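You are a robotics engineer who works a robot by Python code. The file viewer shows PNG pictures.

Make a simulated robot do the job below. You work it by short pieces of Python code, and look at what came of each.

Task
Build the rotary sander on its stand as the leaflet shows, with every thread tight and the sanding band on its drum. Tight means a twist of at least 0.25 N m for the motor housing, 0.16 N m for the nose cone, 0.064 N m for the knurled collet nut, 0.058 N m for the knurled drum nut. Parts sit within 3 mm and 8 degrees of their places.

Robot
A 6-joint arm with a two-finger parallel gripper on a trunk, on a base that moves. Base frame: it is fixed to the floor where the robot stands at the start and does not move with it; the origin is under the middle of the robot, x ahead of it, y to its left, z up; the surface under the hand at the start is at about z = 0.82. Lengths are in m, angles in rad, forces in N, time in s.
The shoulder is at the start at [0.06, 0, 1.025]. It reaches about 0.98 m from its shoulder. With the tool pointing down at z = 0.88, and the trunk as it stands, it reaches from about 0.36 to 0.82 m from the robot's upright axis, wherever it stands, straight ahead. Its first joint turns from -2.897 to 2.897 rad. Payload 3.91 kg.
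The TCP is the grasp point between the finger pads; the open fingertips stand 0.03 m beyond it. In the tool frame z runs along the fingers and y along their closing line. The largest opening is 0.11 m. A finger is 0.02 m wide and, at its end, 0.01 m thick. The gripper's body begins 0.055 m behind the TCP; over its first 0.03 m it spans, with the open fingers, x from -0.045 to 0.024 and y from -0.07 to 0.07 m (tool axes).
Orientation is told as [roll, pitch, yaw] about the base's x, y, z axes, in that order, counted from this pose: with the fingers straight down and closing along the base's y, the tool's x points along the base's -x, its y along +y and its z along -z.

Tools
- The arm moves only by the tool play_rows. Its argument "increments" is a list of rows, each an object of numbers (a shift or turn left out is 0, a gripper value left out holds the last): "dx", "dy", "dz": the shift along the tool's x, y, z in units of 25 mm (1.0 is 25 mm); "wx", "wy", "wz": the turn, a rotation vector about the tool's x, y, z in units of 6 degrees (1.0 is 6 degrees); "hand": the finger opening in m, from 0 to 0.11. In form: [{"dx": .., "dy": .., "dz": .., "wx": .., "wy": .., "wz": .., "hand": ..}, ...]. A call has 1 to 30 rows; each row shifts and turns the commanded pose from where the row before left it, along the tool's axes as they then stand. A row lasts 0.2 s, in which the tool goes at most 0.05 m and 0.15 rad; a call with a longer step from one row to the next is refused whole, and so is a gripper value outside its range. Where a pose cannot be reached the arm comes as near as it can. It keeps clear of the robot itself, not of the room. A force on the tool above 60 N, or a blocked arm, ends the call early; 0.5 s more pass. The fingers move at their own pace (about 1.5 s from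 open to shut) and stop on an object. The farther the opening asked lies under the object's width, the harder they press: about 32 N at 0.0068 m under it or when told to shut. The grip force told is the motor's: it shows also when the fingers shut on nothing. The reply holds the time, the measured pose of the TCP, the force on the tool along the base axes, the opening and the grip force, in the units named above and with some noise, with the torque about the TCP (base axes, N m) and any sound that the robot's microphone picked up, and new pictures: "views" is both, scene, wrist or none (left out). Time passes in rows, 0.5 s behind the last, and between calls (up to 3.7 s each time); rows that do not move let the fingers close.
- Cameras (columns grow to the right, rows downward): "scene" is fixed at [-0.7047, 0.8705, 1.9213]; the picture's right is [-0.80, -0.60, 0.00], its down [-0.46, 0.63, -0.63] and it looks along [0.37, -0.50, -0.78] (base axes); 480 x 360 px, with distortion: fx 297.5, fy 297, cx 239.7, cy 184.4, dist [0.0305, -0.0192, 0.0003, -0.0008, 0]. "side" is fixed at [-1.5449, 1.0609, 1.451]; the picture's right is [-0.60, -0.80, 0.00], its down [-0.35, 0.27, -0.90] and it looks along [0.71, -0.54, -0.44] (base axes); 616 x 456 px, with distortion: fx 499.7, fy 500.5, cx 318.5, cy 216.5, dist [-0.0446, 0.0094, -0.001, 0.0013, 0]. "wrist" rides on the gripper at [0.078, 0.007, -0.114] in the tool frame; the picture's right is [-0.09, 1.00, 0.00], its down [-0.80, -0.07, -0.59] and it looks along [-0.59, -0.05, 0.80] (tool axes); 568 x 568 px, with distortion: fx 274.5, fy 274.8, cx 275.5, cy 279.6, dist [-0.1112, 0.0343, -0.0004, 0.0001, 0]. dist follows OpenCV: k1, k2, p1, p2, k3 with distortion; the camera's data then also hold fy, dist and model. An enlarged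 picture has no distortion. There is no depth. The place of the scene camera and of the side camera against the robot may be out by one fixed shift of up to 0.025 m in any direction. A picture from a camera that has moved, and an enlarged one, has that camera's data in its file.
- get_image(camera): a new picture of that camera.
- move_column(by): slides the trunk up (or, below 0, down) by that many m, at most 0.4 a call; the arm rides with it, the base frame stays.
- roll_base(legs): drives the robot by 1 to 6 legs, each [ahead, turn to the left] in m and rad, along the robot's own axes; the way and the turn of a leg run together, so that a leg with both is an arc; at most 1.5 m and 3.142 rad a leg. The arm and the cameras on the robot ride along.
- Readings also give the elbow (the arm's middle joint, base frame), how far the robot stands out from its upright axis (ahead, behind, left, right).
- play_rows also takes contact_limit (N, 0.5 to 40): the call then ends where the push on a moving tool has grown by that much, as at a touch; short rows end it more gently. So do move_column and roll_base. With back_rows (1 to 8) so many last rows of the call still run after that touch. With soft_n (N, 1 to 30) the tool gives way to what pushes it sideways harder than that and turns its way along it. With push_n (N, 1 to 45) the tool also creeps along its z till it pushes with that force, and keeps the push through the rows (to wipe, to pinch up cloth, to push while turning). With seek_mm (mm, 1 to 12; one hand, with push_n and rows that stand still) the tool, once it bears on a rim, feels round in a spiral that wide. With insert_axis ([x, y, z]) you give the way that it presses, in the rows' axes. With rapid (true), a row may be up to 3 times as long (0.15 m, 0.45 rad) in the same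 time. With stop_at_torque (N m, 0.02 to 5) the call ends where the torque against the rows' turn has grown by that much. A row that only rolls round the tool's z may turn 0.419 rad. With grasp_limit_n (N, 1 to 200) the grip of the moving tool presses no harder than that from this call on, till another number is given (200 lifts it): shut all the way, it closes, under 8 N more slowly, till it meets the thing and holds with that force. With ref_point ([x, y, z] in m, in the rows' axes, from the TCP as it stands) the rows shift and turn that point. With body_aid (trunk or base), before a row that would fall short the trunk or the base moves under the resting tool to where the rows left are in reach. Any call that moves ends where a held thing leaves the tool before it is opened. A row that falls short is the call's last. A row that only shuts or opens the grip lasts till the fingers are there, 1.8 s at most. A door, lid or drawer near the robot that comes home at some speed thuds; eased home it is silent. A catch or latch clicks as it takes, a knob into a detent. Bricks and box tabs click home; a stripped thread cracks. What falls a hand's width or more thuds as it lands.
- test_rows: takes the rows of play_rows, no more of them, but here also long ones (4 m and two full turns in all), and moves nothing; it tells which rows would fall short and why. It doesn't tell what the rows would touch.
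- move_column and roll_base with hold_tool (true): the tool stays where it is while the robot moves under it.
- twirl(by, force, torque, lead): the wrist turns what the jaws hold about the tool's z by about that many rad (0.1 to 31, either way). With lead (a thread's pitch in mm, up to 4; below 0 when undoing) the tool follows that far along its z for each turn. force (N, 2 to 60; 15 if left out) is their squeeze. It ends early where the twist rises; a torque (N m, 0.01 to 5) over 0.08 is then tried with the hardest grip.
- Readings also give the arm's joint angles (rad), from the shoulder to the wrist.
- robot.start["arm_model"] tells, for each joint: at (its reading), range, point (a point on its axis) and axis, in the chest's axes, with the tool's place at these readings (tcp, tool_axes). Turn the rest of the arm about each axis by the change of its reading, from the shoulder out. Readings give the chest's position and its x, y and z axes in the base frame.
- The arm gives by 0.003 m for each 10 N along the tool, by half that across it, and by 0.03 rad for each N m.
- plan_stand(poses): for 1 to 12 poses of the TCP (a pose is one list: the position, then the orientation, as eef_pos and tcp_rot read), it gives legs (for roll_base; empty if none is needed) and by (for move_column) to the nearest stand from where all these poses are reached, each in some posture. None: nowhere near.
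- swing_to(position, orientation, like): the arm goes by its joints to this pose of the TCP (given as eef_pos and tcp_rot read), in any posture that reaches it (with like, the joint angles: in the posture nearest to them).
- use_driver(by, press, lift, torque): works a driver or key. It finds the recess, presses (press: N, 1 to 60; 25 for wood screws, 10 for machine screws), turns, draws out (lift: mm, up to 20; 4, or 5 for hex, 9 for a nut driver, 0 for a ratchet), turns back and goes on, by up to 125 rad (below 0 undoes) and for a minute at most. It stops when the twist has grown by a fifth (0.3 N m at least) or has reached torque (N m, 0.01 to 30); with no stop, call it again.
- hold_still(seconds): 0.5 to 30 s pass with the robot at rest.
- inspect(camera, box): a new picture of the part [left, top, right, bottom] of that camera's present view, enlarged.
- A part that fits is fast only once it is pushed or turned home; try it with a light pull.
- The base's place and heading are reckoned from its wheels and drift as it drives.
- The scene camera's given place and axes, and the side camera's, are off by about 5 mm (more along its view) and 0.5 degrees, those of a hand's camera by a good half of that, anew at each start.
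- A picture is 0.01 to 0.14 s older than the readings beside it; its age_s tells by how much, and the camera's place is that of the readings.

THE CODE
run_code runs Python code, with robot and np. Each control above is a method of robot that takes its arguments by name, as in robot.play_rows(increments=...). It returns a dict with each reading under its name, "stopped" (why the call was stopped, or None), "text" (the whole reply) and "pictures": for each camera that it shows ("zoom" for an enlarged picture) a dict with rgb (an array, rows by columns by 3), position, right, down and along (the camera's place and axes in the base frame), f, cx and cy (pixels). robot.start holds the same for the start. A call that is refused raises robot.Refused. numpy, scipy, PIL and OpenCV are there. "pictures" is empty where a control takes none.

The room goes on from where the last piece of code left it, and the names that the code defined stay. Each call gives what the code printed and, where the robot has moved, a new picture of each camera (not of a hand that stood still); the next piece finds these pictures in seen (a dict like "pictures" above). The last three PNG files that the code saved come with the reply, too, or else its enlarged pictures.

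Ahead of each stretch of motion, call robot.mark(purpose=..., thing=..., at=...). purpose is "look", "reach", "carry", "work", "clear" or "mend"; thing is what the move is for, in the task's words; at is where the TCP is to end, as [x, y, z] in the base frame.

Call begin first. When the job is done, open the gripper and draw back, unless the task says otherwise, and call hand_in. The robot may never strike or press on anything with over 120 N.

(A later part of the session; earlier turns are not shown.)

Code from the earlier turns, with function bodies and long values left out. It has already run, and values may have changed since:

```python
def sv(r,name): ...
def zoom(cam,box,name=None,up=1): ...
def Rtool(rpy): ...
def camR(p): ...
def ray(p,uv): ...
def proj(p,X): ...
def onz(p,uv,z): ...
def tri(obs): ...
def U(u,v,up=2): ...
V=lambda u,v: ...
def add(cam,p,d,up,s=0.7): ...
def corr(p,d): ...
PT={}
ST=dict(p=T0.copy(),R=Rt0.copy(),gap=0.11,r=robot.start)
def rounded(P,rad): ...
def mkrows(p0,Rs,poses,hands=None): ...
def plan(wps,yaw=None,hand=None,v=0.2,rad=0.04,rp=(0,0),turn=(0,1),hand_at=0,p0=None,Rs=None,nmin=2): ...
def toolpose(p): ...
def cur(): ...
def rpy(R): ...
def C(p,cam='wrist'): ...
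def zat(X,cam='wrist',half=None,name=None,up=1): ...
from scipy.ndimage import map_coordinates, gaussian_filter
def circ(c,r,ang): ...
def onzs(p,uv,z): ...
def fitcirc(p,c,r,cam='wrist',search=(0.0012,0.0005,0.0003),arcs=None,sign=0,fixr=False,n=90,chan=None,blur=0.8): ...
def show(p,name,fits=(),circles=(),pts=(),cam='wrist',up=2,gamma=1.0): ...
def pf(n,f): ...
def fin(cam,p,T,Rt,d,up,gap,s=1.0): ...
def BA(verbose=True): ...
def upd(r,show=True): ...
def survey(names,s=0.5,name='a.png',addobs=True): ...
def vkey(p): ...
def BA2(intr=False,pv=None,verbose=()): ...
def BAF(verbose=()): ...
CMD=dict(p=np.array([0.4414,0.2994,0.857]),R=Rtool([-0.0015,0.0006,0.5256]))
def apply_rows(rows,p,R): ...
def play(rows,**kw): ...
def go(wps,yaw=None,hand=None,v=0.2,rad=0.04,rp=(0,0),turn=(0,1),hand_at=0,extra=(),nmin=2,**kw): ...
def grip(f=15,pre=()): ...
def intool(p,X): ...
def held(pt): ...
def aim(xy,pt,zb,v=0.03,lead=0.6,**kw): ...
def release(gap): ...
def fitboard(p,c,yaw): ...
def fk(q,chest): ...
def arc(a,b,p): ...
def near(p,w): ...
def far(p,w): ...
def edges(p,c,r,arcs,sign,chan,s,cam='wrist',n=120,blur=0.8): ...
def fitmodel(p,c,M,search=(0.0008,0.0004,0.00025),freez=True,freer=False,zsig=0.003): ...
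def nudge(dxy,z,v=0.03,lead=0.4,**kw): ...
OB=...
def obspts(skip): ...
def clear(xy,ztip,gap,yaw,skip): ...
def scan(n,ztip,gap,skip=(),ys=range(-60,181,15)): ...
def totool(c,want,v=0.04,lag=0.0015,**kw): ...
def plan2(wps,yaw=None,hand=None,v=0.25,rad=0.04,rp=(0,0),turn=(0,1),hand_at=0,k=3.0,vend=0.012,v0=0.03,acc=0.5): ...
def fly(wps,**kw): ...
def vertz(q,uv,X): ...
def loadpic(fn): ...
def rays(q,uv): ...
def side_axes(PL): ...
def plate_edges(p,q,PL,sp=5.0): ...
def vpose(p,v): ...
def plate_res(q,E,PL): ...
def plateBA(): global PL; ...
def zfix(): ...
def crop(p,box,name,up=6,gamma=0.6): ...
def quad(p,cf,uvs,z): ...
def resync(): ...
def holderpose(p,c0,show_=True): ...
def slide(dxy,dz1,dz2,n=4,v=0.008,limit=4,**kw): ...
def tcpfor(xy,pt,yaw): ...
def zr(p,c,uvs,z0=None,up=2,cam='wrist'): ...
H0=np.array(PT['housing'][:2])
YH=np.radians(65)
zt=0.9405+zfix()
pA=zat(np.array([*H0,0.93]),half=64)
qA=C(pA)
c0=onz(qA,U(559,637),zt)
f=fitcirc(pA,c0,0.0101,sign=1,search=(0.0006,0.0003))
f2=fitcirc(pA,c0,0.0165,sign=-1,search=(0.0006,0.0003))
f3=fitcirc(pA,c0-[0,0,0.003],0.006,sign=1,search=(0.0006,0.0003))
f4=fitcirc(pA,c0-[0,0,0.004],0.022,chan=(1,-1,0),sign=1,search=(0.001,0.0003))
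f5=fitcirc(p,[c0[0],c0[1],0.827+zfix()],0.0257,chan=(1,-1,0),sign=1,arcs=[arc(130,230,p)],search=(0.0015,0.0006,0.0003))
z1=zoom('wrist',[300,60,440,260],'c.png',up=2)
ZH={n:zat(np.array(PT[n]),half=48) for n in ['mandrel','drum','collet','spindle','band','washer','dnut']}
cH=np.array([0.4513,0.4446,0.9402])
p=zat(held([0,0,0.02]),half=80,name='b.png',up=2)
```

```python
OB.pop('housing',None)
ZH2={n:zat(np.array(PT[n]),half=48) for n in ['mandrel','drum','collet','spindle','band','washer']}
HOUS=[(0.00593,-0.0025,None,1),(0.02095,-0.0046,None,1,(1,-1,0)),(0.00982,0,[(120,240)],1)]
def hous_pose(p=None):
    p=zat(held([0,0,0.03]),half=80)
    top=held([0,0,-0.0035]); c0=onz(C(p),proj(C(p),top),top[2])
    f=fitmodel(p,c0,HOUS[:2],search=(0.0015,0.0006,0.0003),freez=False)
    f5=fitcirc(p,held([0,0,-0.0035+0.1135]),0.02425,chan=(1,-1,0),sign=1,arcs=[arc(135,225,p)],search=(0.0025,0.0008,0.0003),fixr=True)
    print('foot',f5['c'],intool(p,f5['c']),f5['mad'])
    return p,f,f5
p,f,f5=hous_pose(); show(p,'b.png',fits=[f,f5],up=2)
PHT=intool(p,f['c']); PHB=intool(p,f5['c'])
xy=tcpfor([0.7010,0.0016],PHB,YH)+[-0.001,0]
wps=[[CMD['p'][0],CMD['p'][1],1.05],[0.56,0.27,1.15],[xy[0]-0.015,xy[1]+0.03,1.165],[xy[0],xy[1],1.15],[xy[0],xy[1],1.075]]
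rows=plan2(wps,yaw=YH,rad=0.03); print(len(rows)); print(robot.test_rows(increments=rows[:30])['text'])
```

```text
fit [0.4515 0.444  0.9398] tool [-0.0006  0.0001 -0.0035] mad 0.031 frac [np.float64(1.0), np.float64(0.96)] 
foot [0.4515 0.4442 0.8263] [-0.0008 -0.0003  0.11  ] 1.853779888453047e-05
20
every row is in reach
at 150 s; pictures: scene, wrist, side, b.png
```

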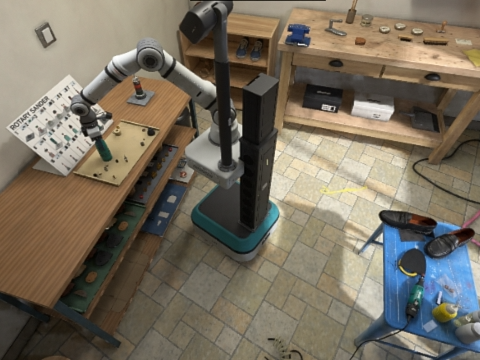

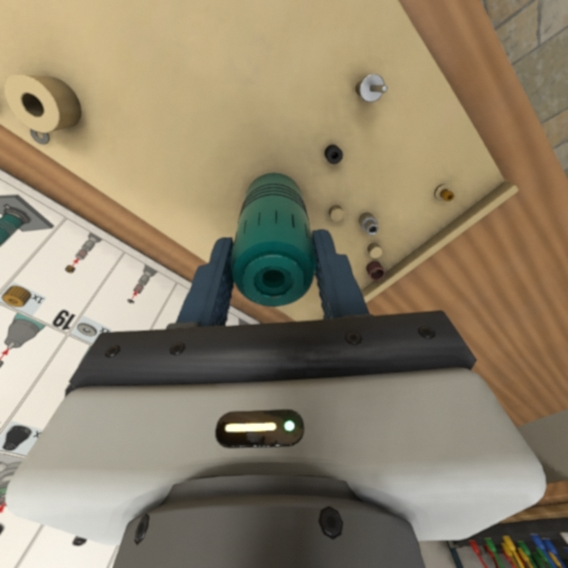

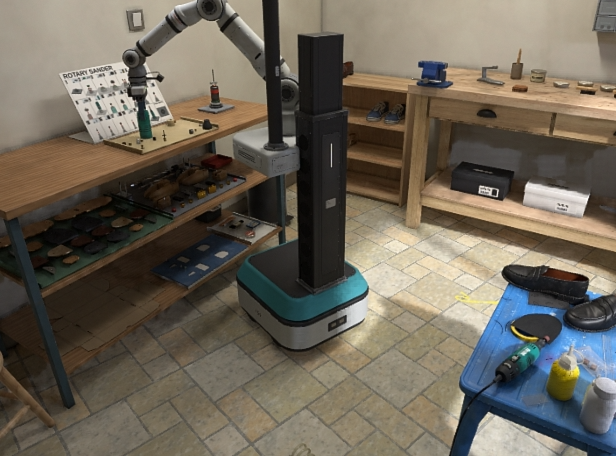

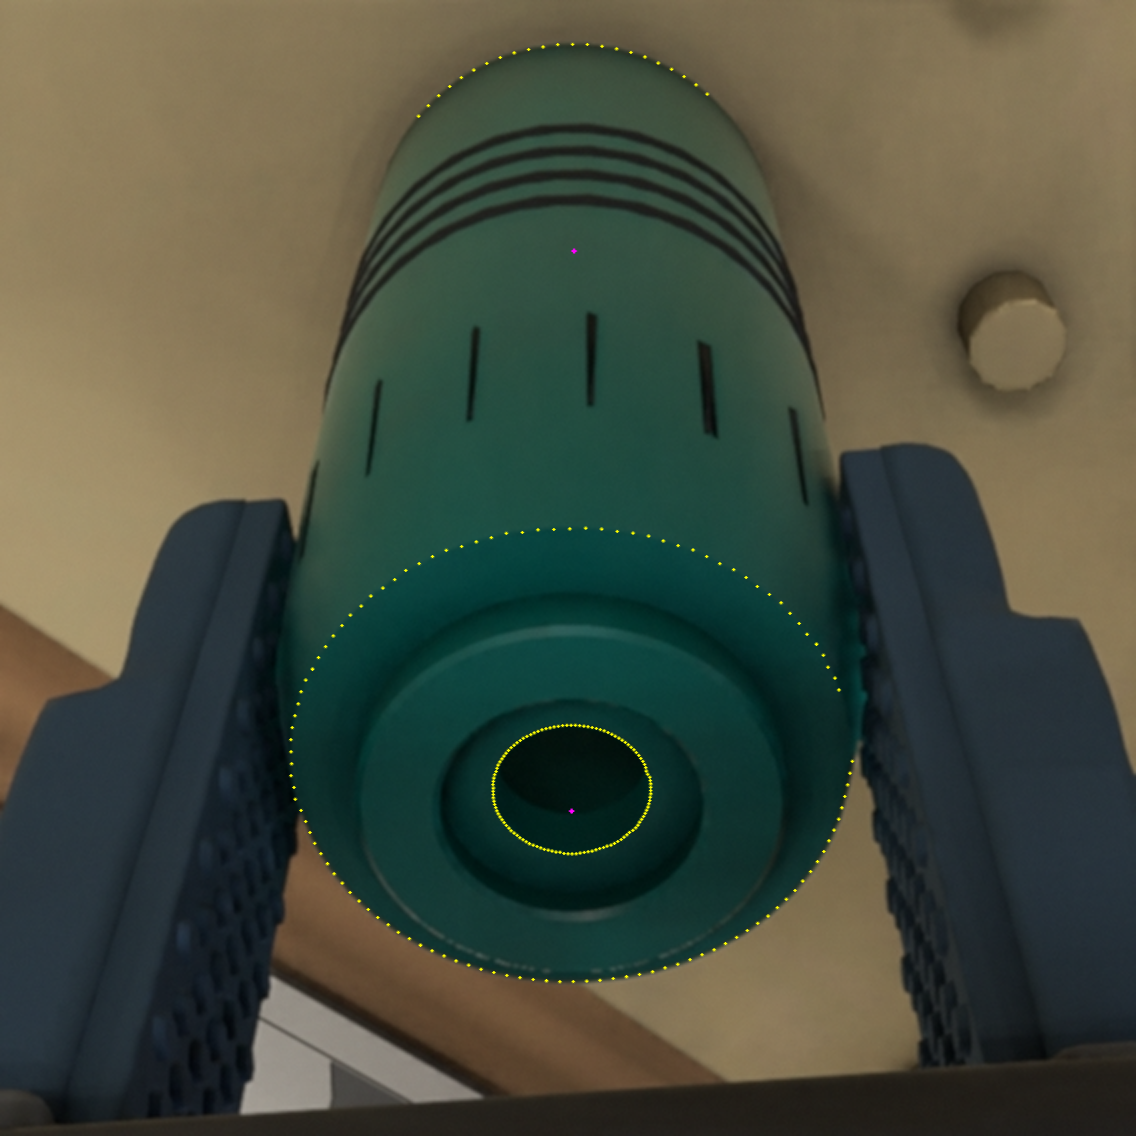

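```python
robot.mark(purpose='carry',thing='motor housing',at=[0.7012,0.0016,0.972])
wps[-1][2]=1.072
r=fly(wps,yaw=YH,rad=0.03)
p=zat(held([0,0,0.14]),half=48,name='b.png',up=2)
ps=zat(np.array([0.7012,0.0016,0.95]),'side',half=52,name='a.png',up=2)
```

```text
20 rows
t 154.2 TCP [ 0.7002 -0.0008  1.0728] rpy [ 0.0024 -0.0005  1.1346] | eef [0.6995, -0.0023, 1.0741] F [-0.5, -1.1, 0.1] T [0.01, 0.01, -0.01] gap 0.0454 grip 31.5 stop None
   err mm [ 0.7406 -1.8543  0.8265] cmd rpy [0.     0.     1.1345]
at 154 s; pictures: scene, wrist, side, b.png, a.png
```

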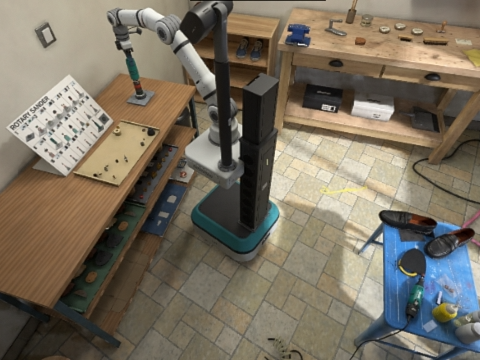

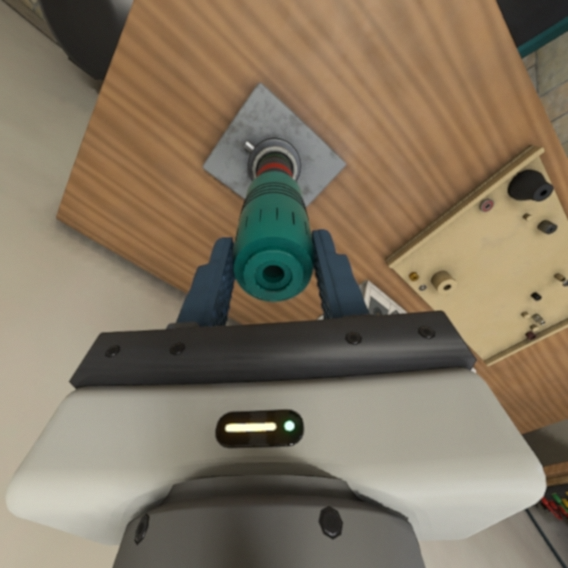

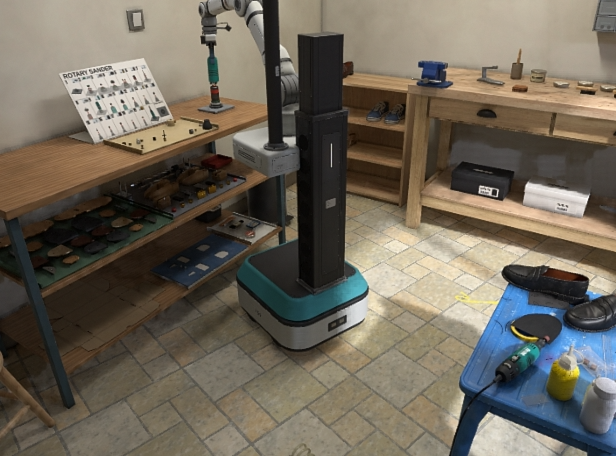

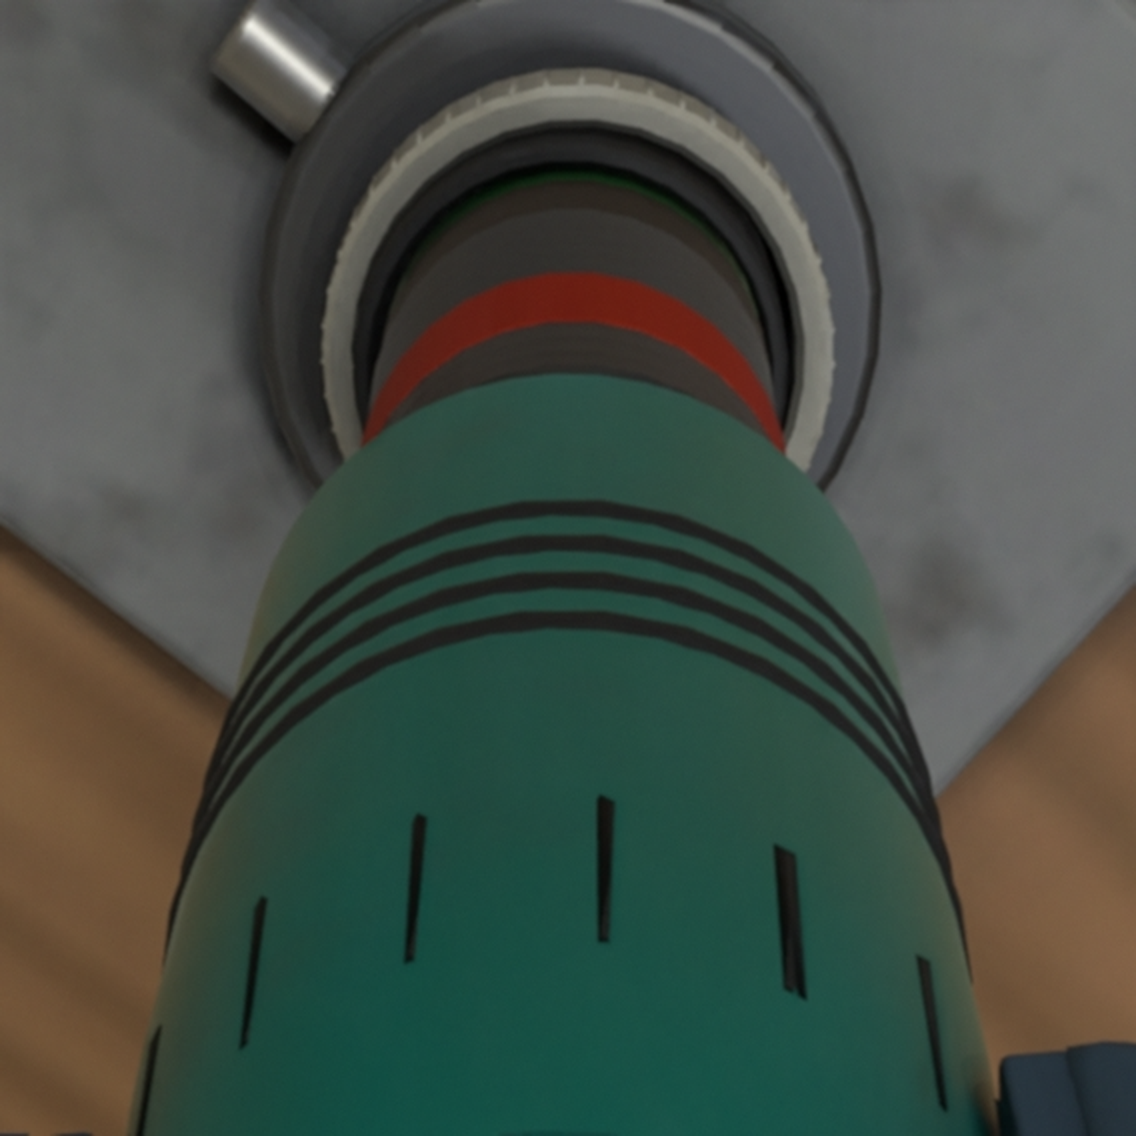

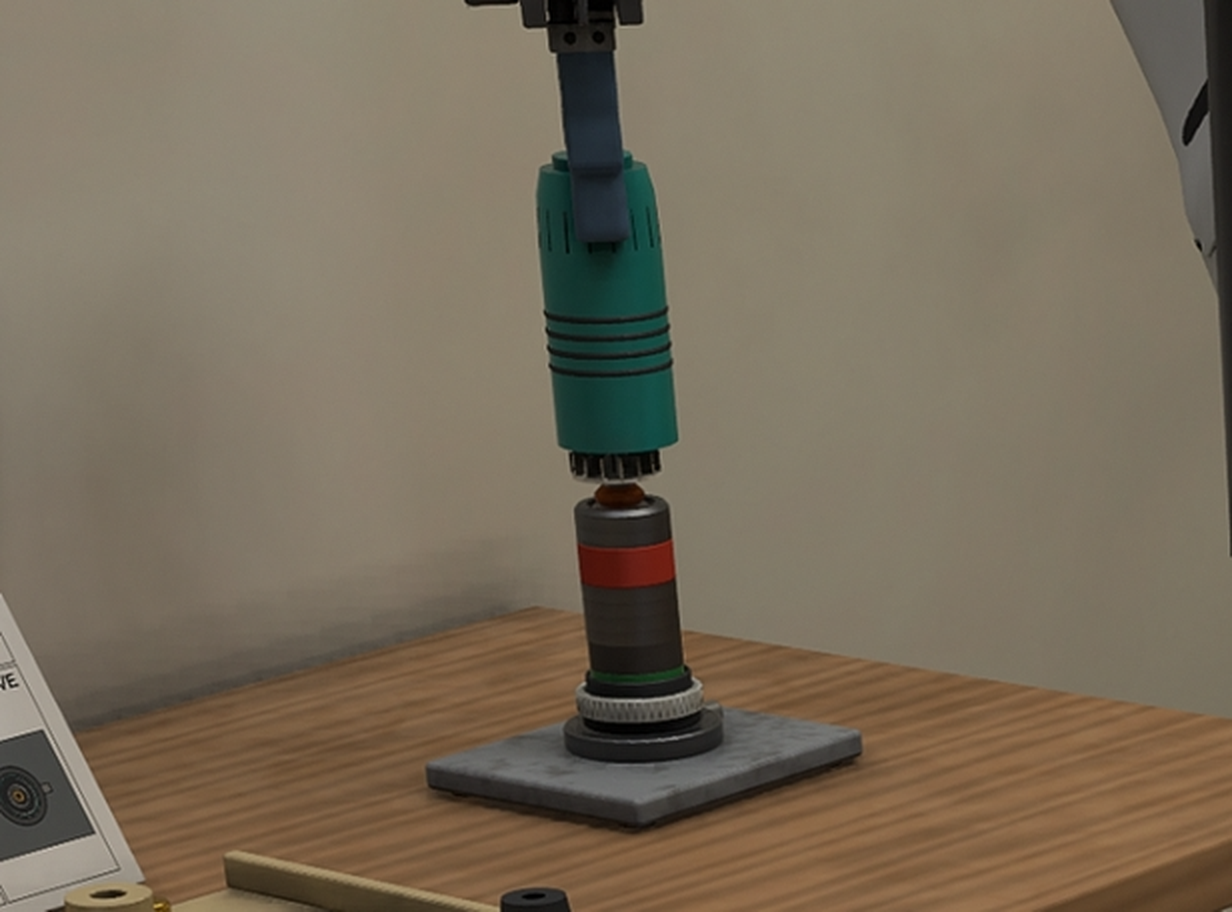

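```python
p1=zat(held([0,0,0.03]),half=80)
f=fitmodel(p1,held([0,0,0.0]),HOUS[:2],search=(0.002,0.0008,0.0003),freez=True,zsig=0.02)
zt=f['c'][2]
f5=fitcirc(p,[*held([0,0,0.113])[:2],zt-0.1135],0.02425,chan=(1,-1,0),sign=1,arcs=[arc(135,225,p)],search=(0.0025,0.0008,0.0003),fixr=True); print('foot',f5['c'],intool(p,f5['c']))
fd=fitcirc(p,[0.7012,0.0010,0.8564+zfix()],0.0228,arcs=[arc(90,270,p)],sign=1,search=(0.002,0.0008,0.0003)); pf('dial in',fd)
show(p1,'a.png',fits=[f],up=1.5); show(p,'b.png',fits=[f5,fd],up=1.5)
qs=C(ps,'side'); ax=np.array([0.7012,0.0016,0.95])
print('side top',vertz(qs,U(592,155),ax),'bottom',vertz(qs,U(617,443),ax),'tips',held([0,0,0.03]))
```

```text
fit [ 0.7001 -0.0008  1.0728] tool [-0.      0.0001  0.0001] mad 0.050 frac [np.float64(1.0), np.float64(0.77)] 
foot [ 0.6978 -0.0006  0.9593] [0.0008 0.002  0.1136]
dial in [0.7008 0.0025 0.856 ] d 46.18 mad 0.031 frac 1.00
side top 1.0715067707299353 bottom 0.9574702976368992 tips [ 0.7001 -0.0008  1.0428]
at 154 s; pictures: a.png, b.png
```

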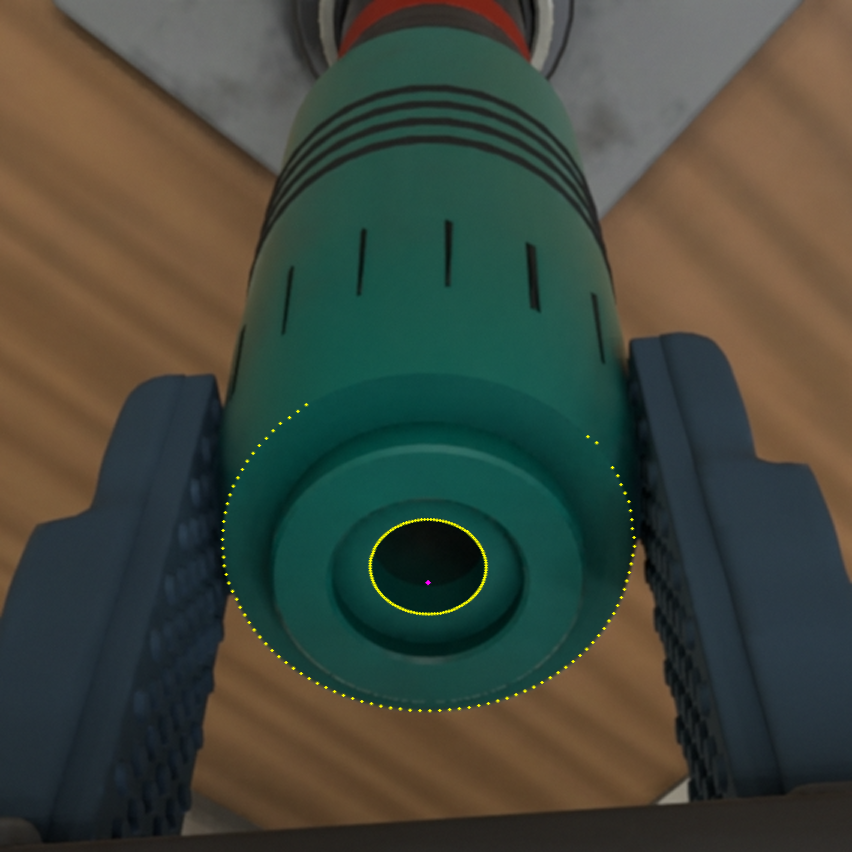

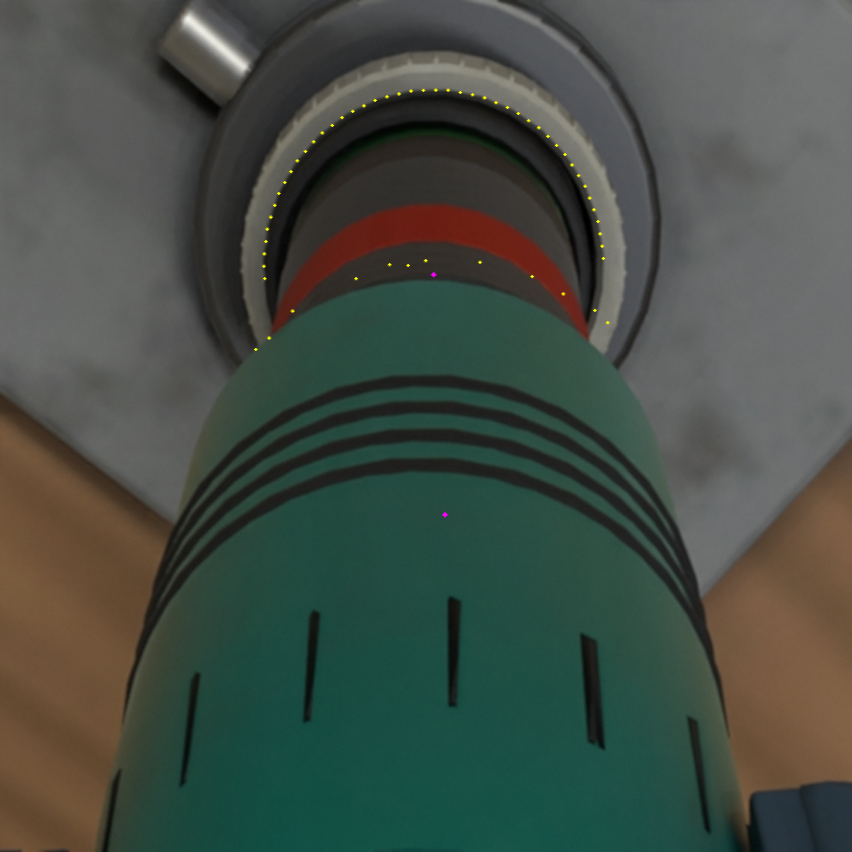

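```python
f5=fitcirc(p,[*held([-0.0008,0,0.113])[:2],zt-0.1135],0.02425,chan=(0.2,-1,0),sign=1,arcs=[arc(140,220,p)],search=(0.0009,0.0005,0.0003),fixr=True); print('foot',f5['c'],intool(p,f5['c']))
fd=fitcirc(p,fd['c'],0.0231,arcs=[arc(90,270,p)],sign=1,search=(0.0005,0.0003),fixr=True)
print('dial',fd['c'],'offset',1000*(fd['c']-f5['c']))
show(p,'b.png',fits=[f5,fd],up=1.5)
# side view: lateral positions of edges
im=ps['rgb'].astype(float)
def lat(row,lo,hi,chan=(1,1,1)):
    v=im[row-1:row+2,lo:hi].mean(0)@np.array(chan,float); g=np.gradient(gaussian_filter(v,0.7)); out=[]
    for i in (np.argmin(g),np.argmax(g)):
        a,b,d=g[i-1:i+2]; out.append(lo+i+0.5*(a-d)/(a-2*b+d))
    u=np.mean(out); d=ray(qs,(u,row)); t=(ax[:2]-qs['position'][:2])@d[:2]/(d[:2]@d[:2]); X=qs['position']+t*d
    n=np.array([-d[1],d[0]])/np.linalg.norm(d[:2]); return round(X[2],4),round(1000*(X[:2]-ax[:2])@n,2),round(abs(out[1]-out[0]),1)
for row in (125,140,200,215): print('housing',lat(row,255,355,(1,0,0)))
for row in (280,285): print('stator',lat(row,275,355,(0,1,0)))
```

```text
foot [0.7003 0.0001 0.9593] [-0.0009 -0.      0.1136]
dial [0.7008 0.0025 0.856 ] offset [   0.4981    2.3547 -103.2907]
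housing (np.float64(1.0342), np.float64(-1.09), np.float64(61.2))
housing (np.float64(1.0224), np.float64(-1.03), np.float64(61.1))
housing (np.float64(0.9746), np.float64(-0.79), np.float64(60.4))
housing (np.float64(0.9625), np.float64(-0.74), np.float64(60.2))
stator (np.float64(0.9095), np.float64(0.55), np.float64(47.8))
stator (np.float64(0.9054), np.float64(0.64), np.float64(47.8))
at 154 s; pictures: b.png
```

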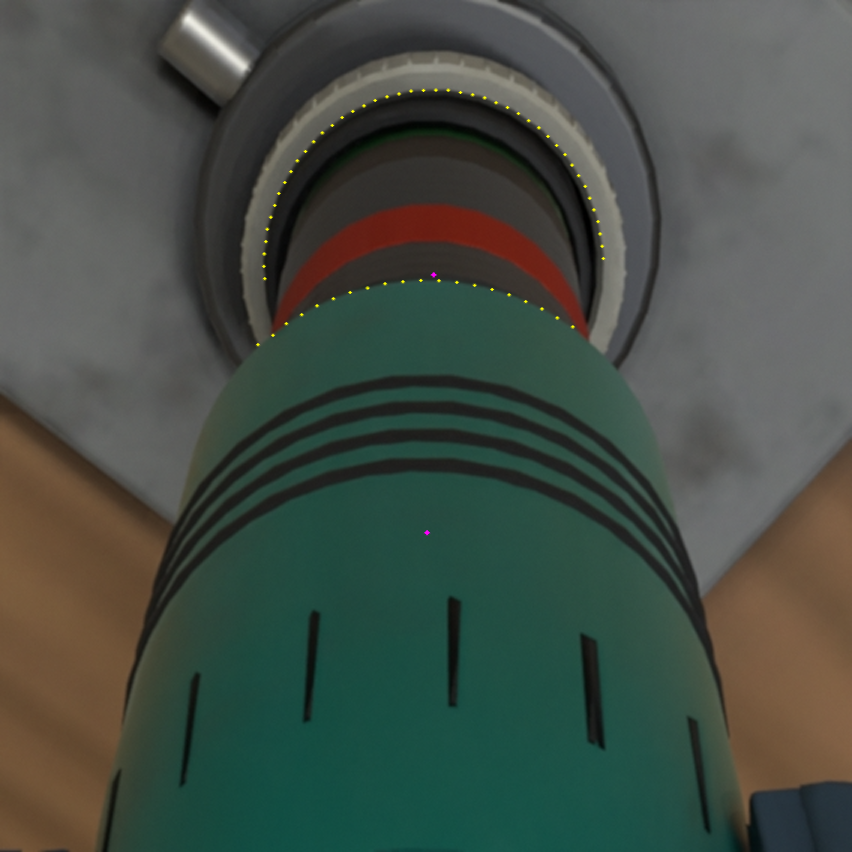

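```python
PHB=intool(p,f5['c'])
r=nudge([0.0003,0.0004],0.9825,v=0.03,lead=0.04,contact_limit=4)
p1=zat(held([0,0,0.03]),half=80)
f=fitmodel(p1,held([0,0,0.001]),HOUS[:2],search=(0.002,0.0008,0.0003),freez=True,zsig=0.02); zt=f['c'][2]
p=zat(held([0.015,0,0.11]),half=48,name='b.png',up=2)
ps=zat(np.array([0.7012,0.0016,0.93]),'side',half=52,name='a.png',up=2); qs=C(ps,'side')
```

```text
t 158.9 TCP [ 0.6996 -0.      0.9827] rpy [ 0.0033 -0.0012  1.1376] | eef [0.699, -0.0019, 0.984] F [-0.9, 0.2, -0.7] T [0.04, -0.02, 0.02] gap 0.0454 grip 31.3 stop None
   err mm [-0.1273 -1.4205  0.1749] cmd rpy [0.     0.     1.1345]
fit [0.6995 0.     0.9827] tool [ 0.      0.0001 -0.    ] mad 0.058 frac [np.float64(0.78), np.float64(0.75)]
at 159 s; pictures: scene, wrist, side, b.png, a.png
```

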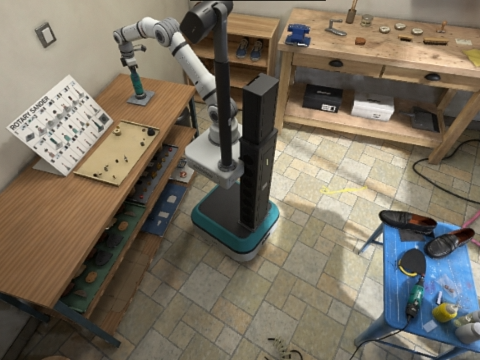

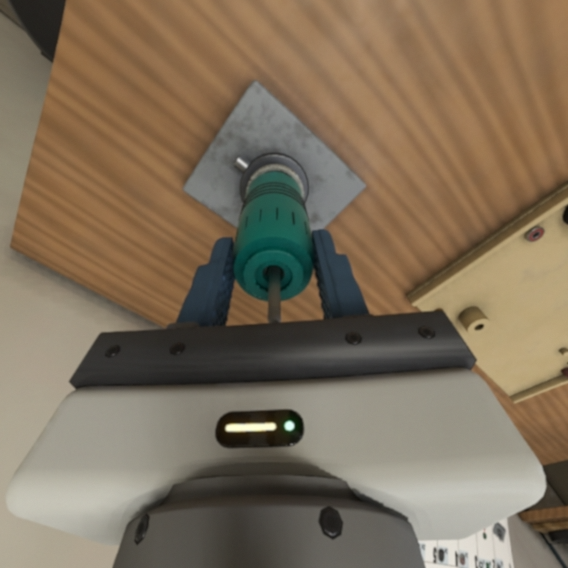

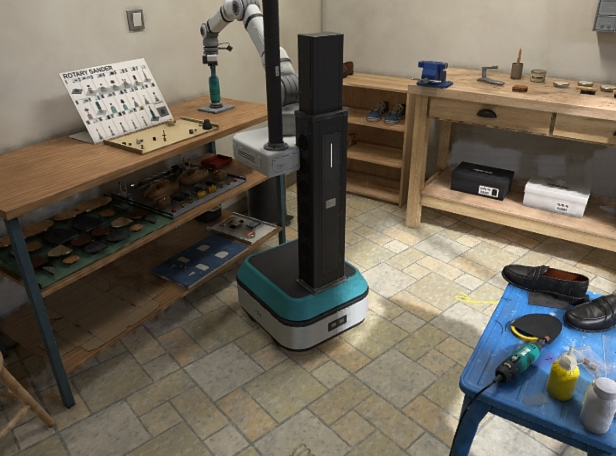

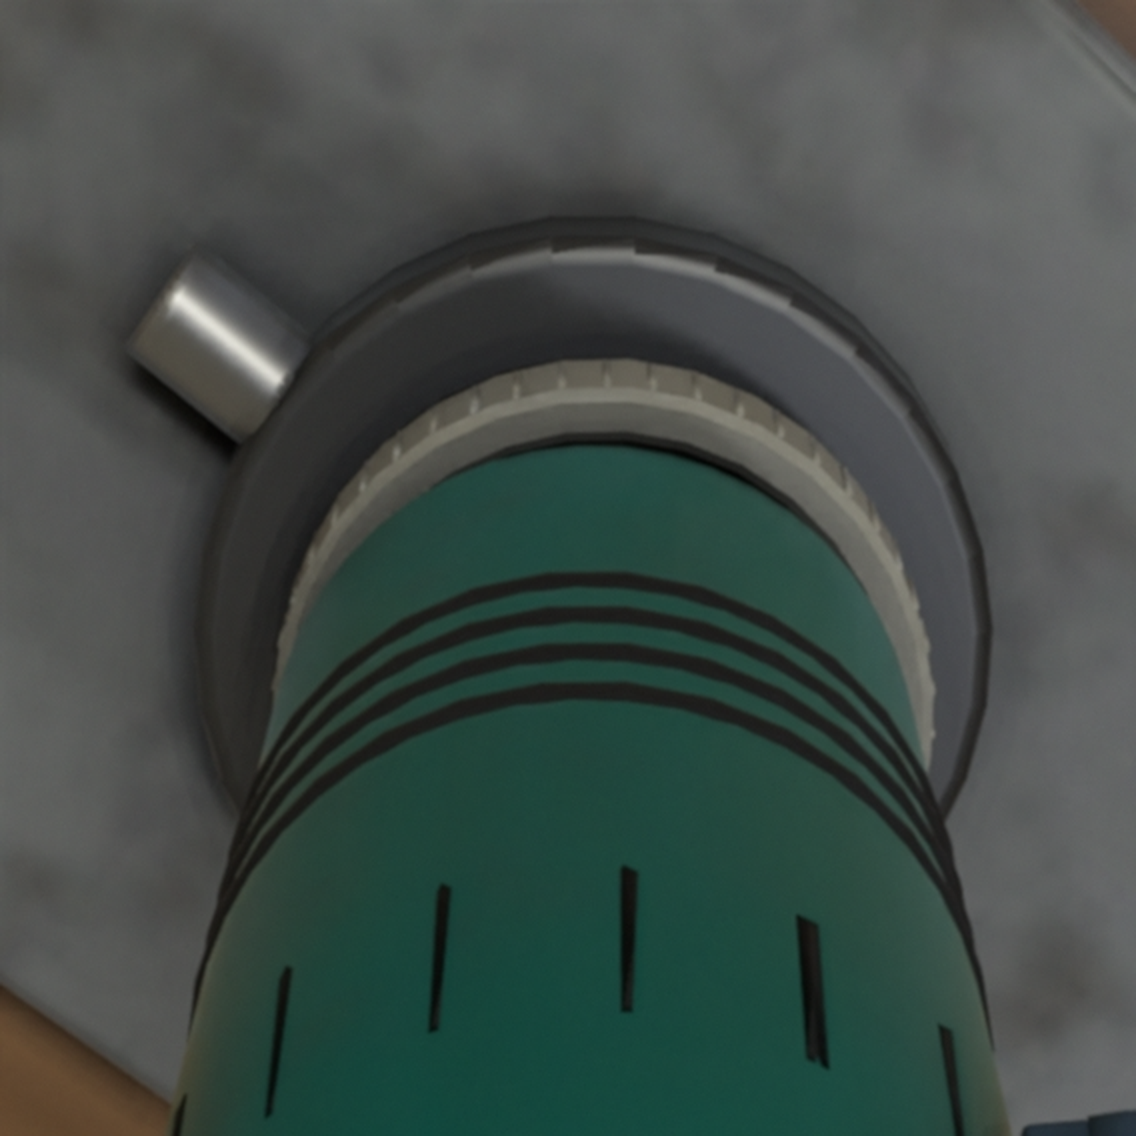

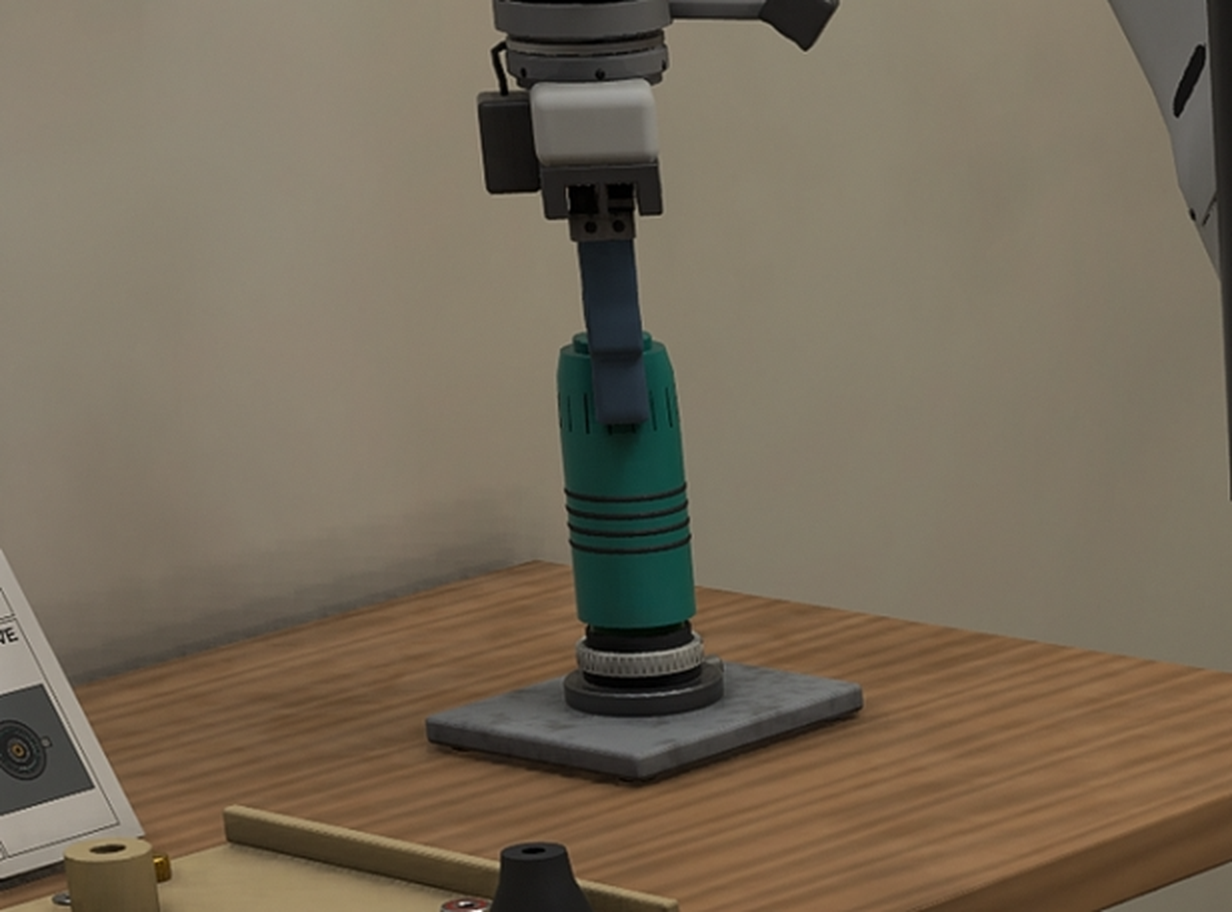

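```python
f5=fitcirc(p,[*held(PHB)[:2],zt-0.1135],0.02425,chan=(1,-1,0),sign=1,arcs=[arc(125,235,p)],search=(0.0009,0.0005,0.0003),fixr=True); print('foot',f5['c'],intool(p,f5['c']))
zf=zfix()
fd=fitcirc(p,[0.7005,0.0012,0.8564+zf],0.0231,arcs=[arc(165,225,p)],sign=1,search=(0.0006,0.0003),fixr=True); print('dial in',fd['c'])
fo=fitcirc(p,[0.7005,0.0012,0.8487+zf],0.0258,arcs=[arc(130,230,p)],sign=-1,search=(0.0012,0.0005,0.0003)); pf('dial out',fo)
fc=fitcirc(p,[0.7005,0.0012,0.836+zf],0.032,arcs=[arc(80,280,p)],sign=1,search=(0.002,0.0008,0.0004)); pf('collar',fc)
show(p,'b.png',fits=[f5,fd,fo,fc],up=2)
im=ps['rgb'].astype(float)
for row in (185,235,285,300): print('housing',lat(row,265,365,(1,0,0)))
for row in (316,318,320): print('neck',lat(row,283,357))
for row in (328,330): print('dial',lat(row,278,362))
for row in (342,346): print('collar',lat(row,275,368))
crop(ps,[260,280,380,370],'a.png',up=9)
```

```text
foot [0.6996 0.0011 0.8692] [-0.0008  0.      0.1135]
dial in [0.7017 0.001  0.8559]
dial out [0.6994 0.0022 0.8482] d 51.88 mad 0.031 frac 1.00
collar [0.7001 0.0016 0.8355] d 66.61 mad 0.081 frac 0.82
housing (np.float64(0.968), np.float64(-0.58), np.float64(57.8))
housing (np.float64(0.9274), np.float64(-0.2), np.float64(60.1))
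housing (np.float64(0.8863), np.float64(0.0), np.float64(59.6))
housing (np.float64(0.8738), np.float64(0.14), np.float64(59.1))
neck (np.float64(0.8604), np.float64(0.28), np.float64(52.9))
neck (np.float64(0.8587), np.float64(-0.19), np.float64(53.7))
neck (np.float64(0.8571), np.float64(0.61), np.float64(53.6))
dial (np.float64(0.8516), np.float64(22.57), np.float64(10.1))
dial (np.float64(0.8486), np.float64(-0.16), np.float64(65.6))
collar (np.float64(0.8385), np.float64(0.44), np.float64(79.8))
collar (np.float64(0.8352), np.float64(0.33), np.float64(79.2))
at 159 s; pictures: b.png, a.png
```

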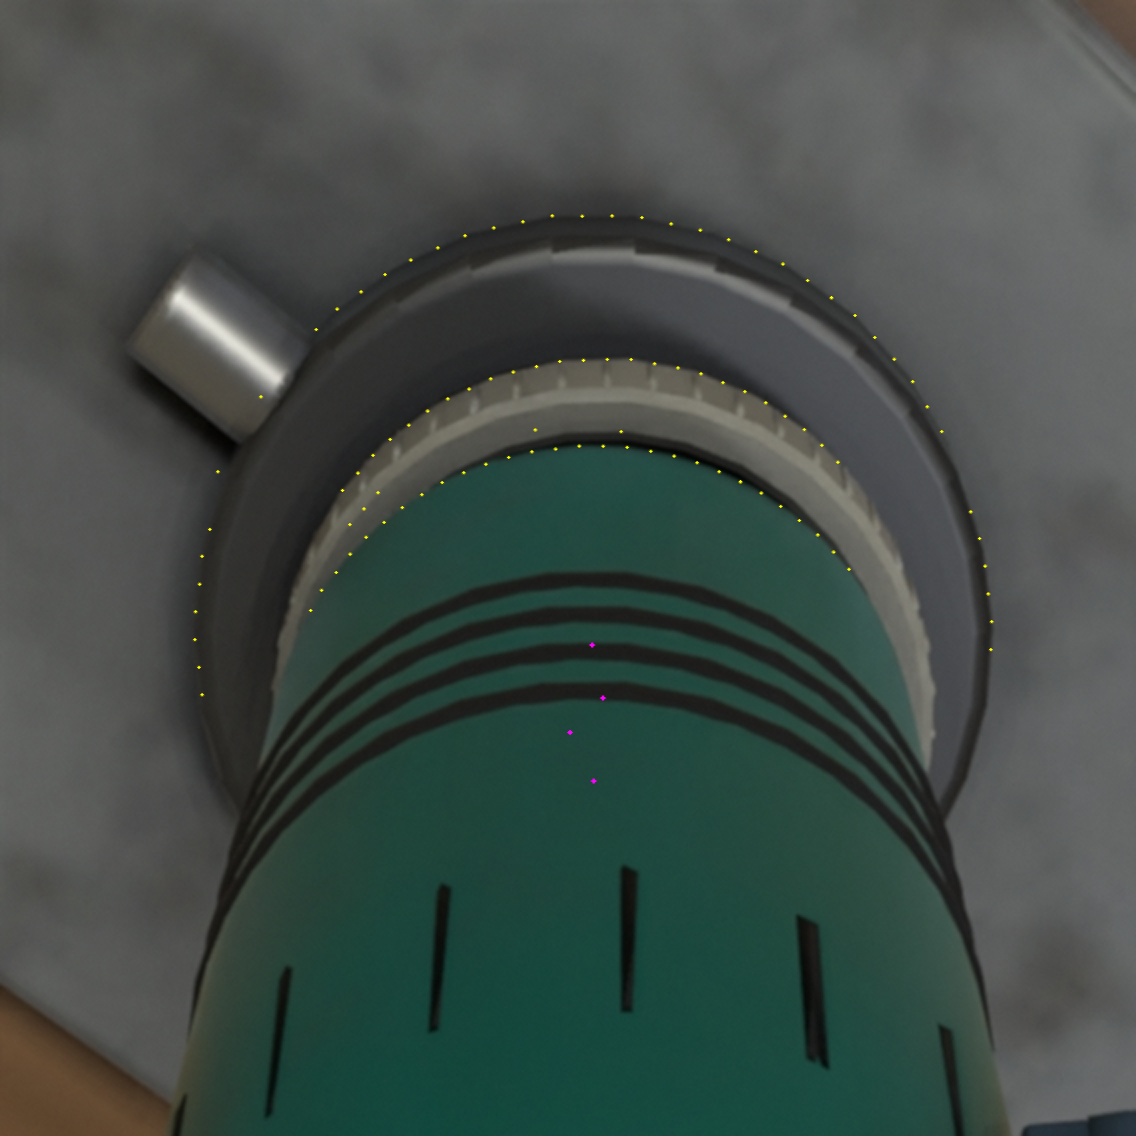

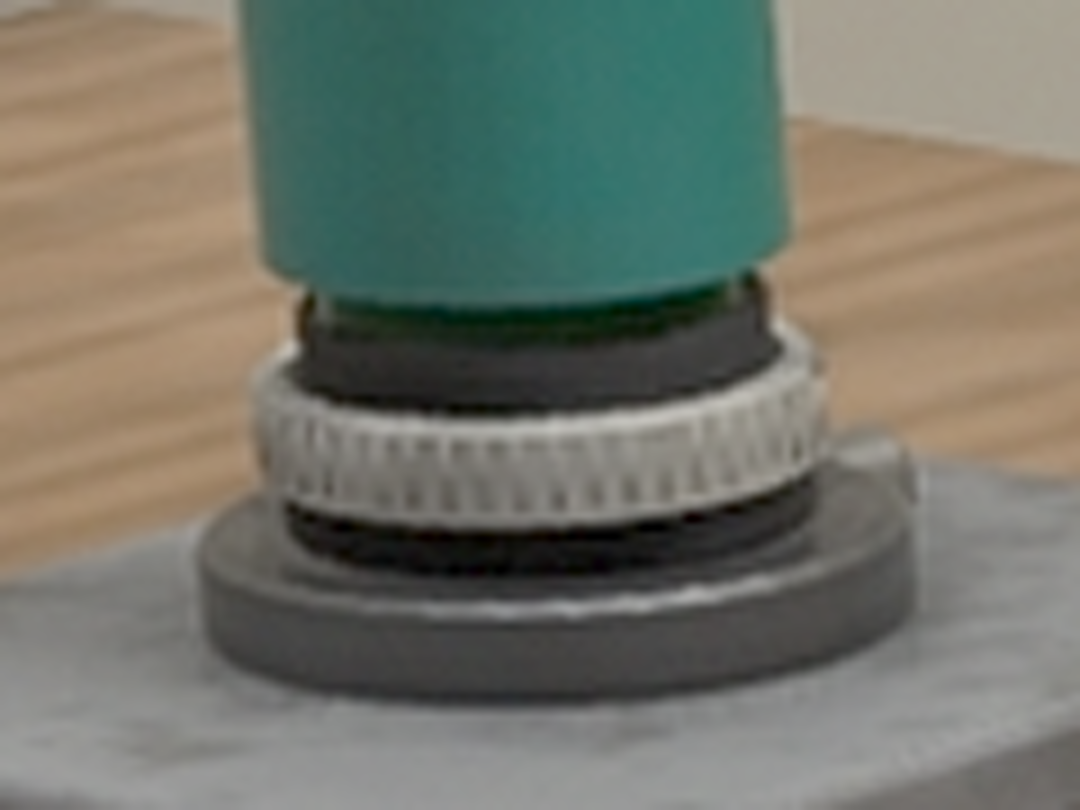

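```python
r=nudge([0.0,0.0],0.966,v=0.012,contact_limit=5)
print('foot',held(PHB))
ps=zat(np.array([0.7012,0.0016,0.93]),'side',half=52); crop(ps,[260,280,380,370],'a.png',up=9)
p=zat(held([0.015,0,0.11]),half=48,name='b.png',up=1.5)
```

```text
t 160.7 TCP [0.699  0.0002 0.9765] rpy [0.0038 0.0001 1.1376] | eef [0.7001, -0.0011, 0.9767] F [-0.7, -0.1, -1.4] T [-0.03, 0.0, 0.01] gap 0.0454 grip 31.3 stop stopped in row 6: the force on the tool changed by as much as was asked; the commanded pose now lies on the row's line, as far along as the tool got
  >> stopped in row 6: the force on the tool changed by as much as was asked; the commanded pose now lies on the row's line, as far along as the tool got
   err mm [-0.7444 -1.2362  0.    ] cmd rpy [0.     0.     1.1345]
foot [0.699  0.0011 0.8629]
at 161 s; pictures: scene, wrist, side, a.png, b.png
```

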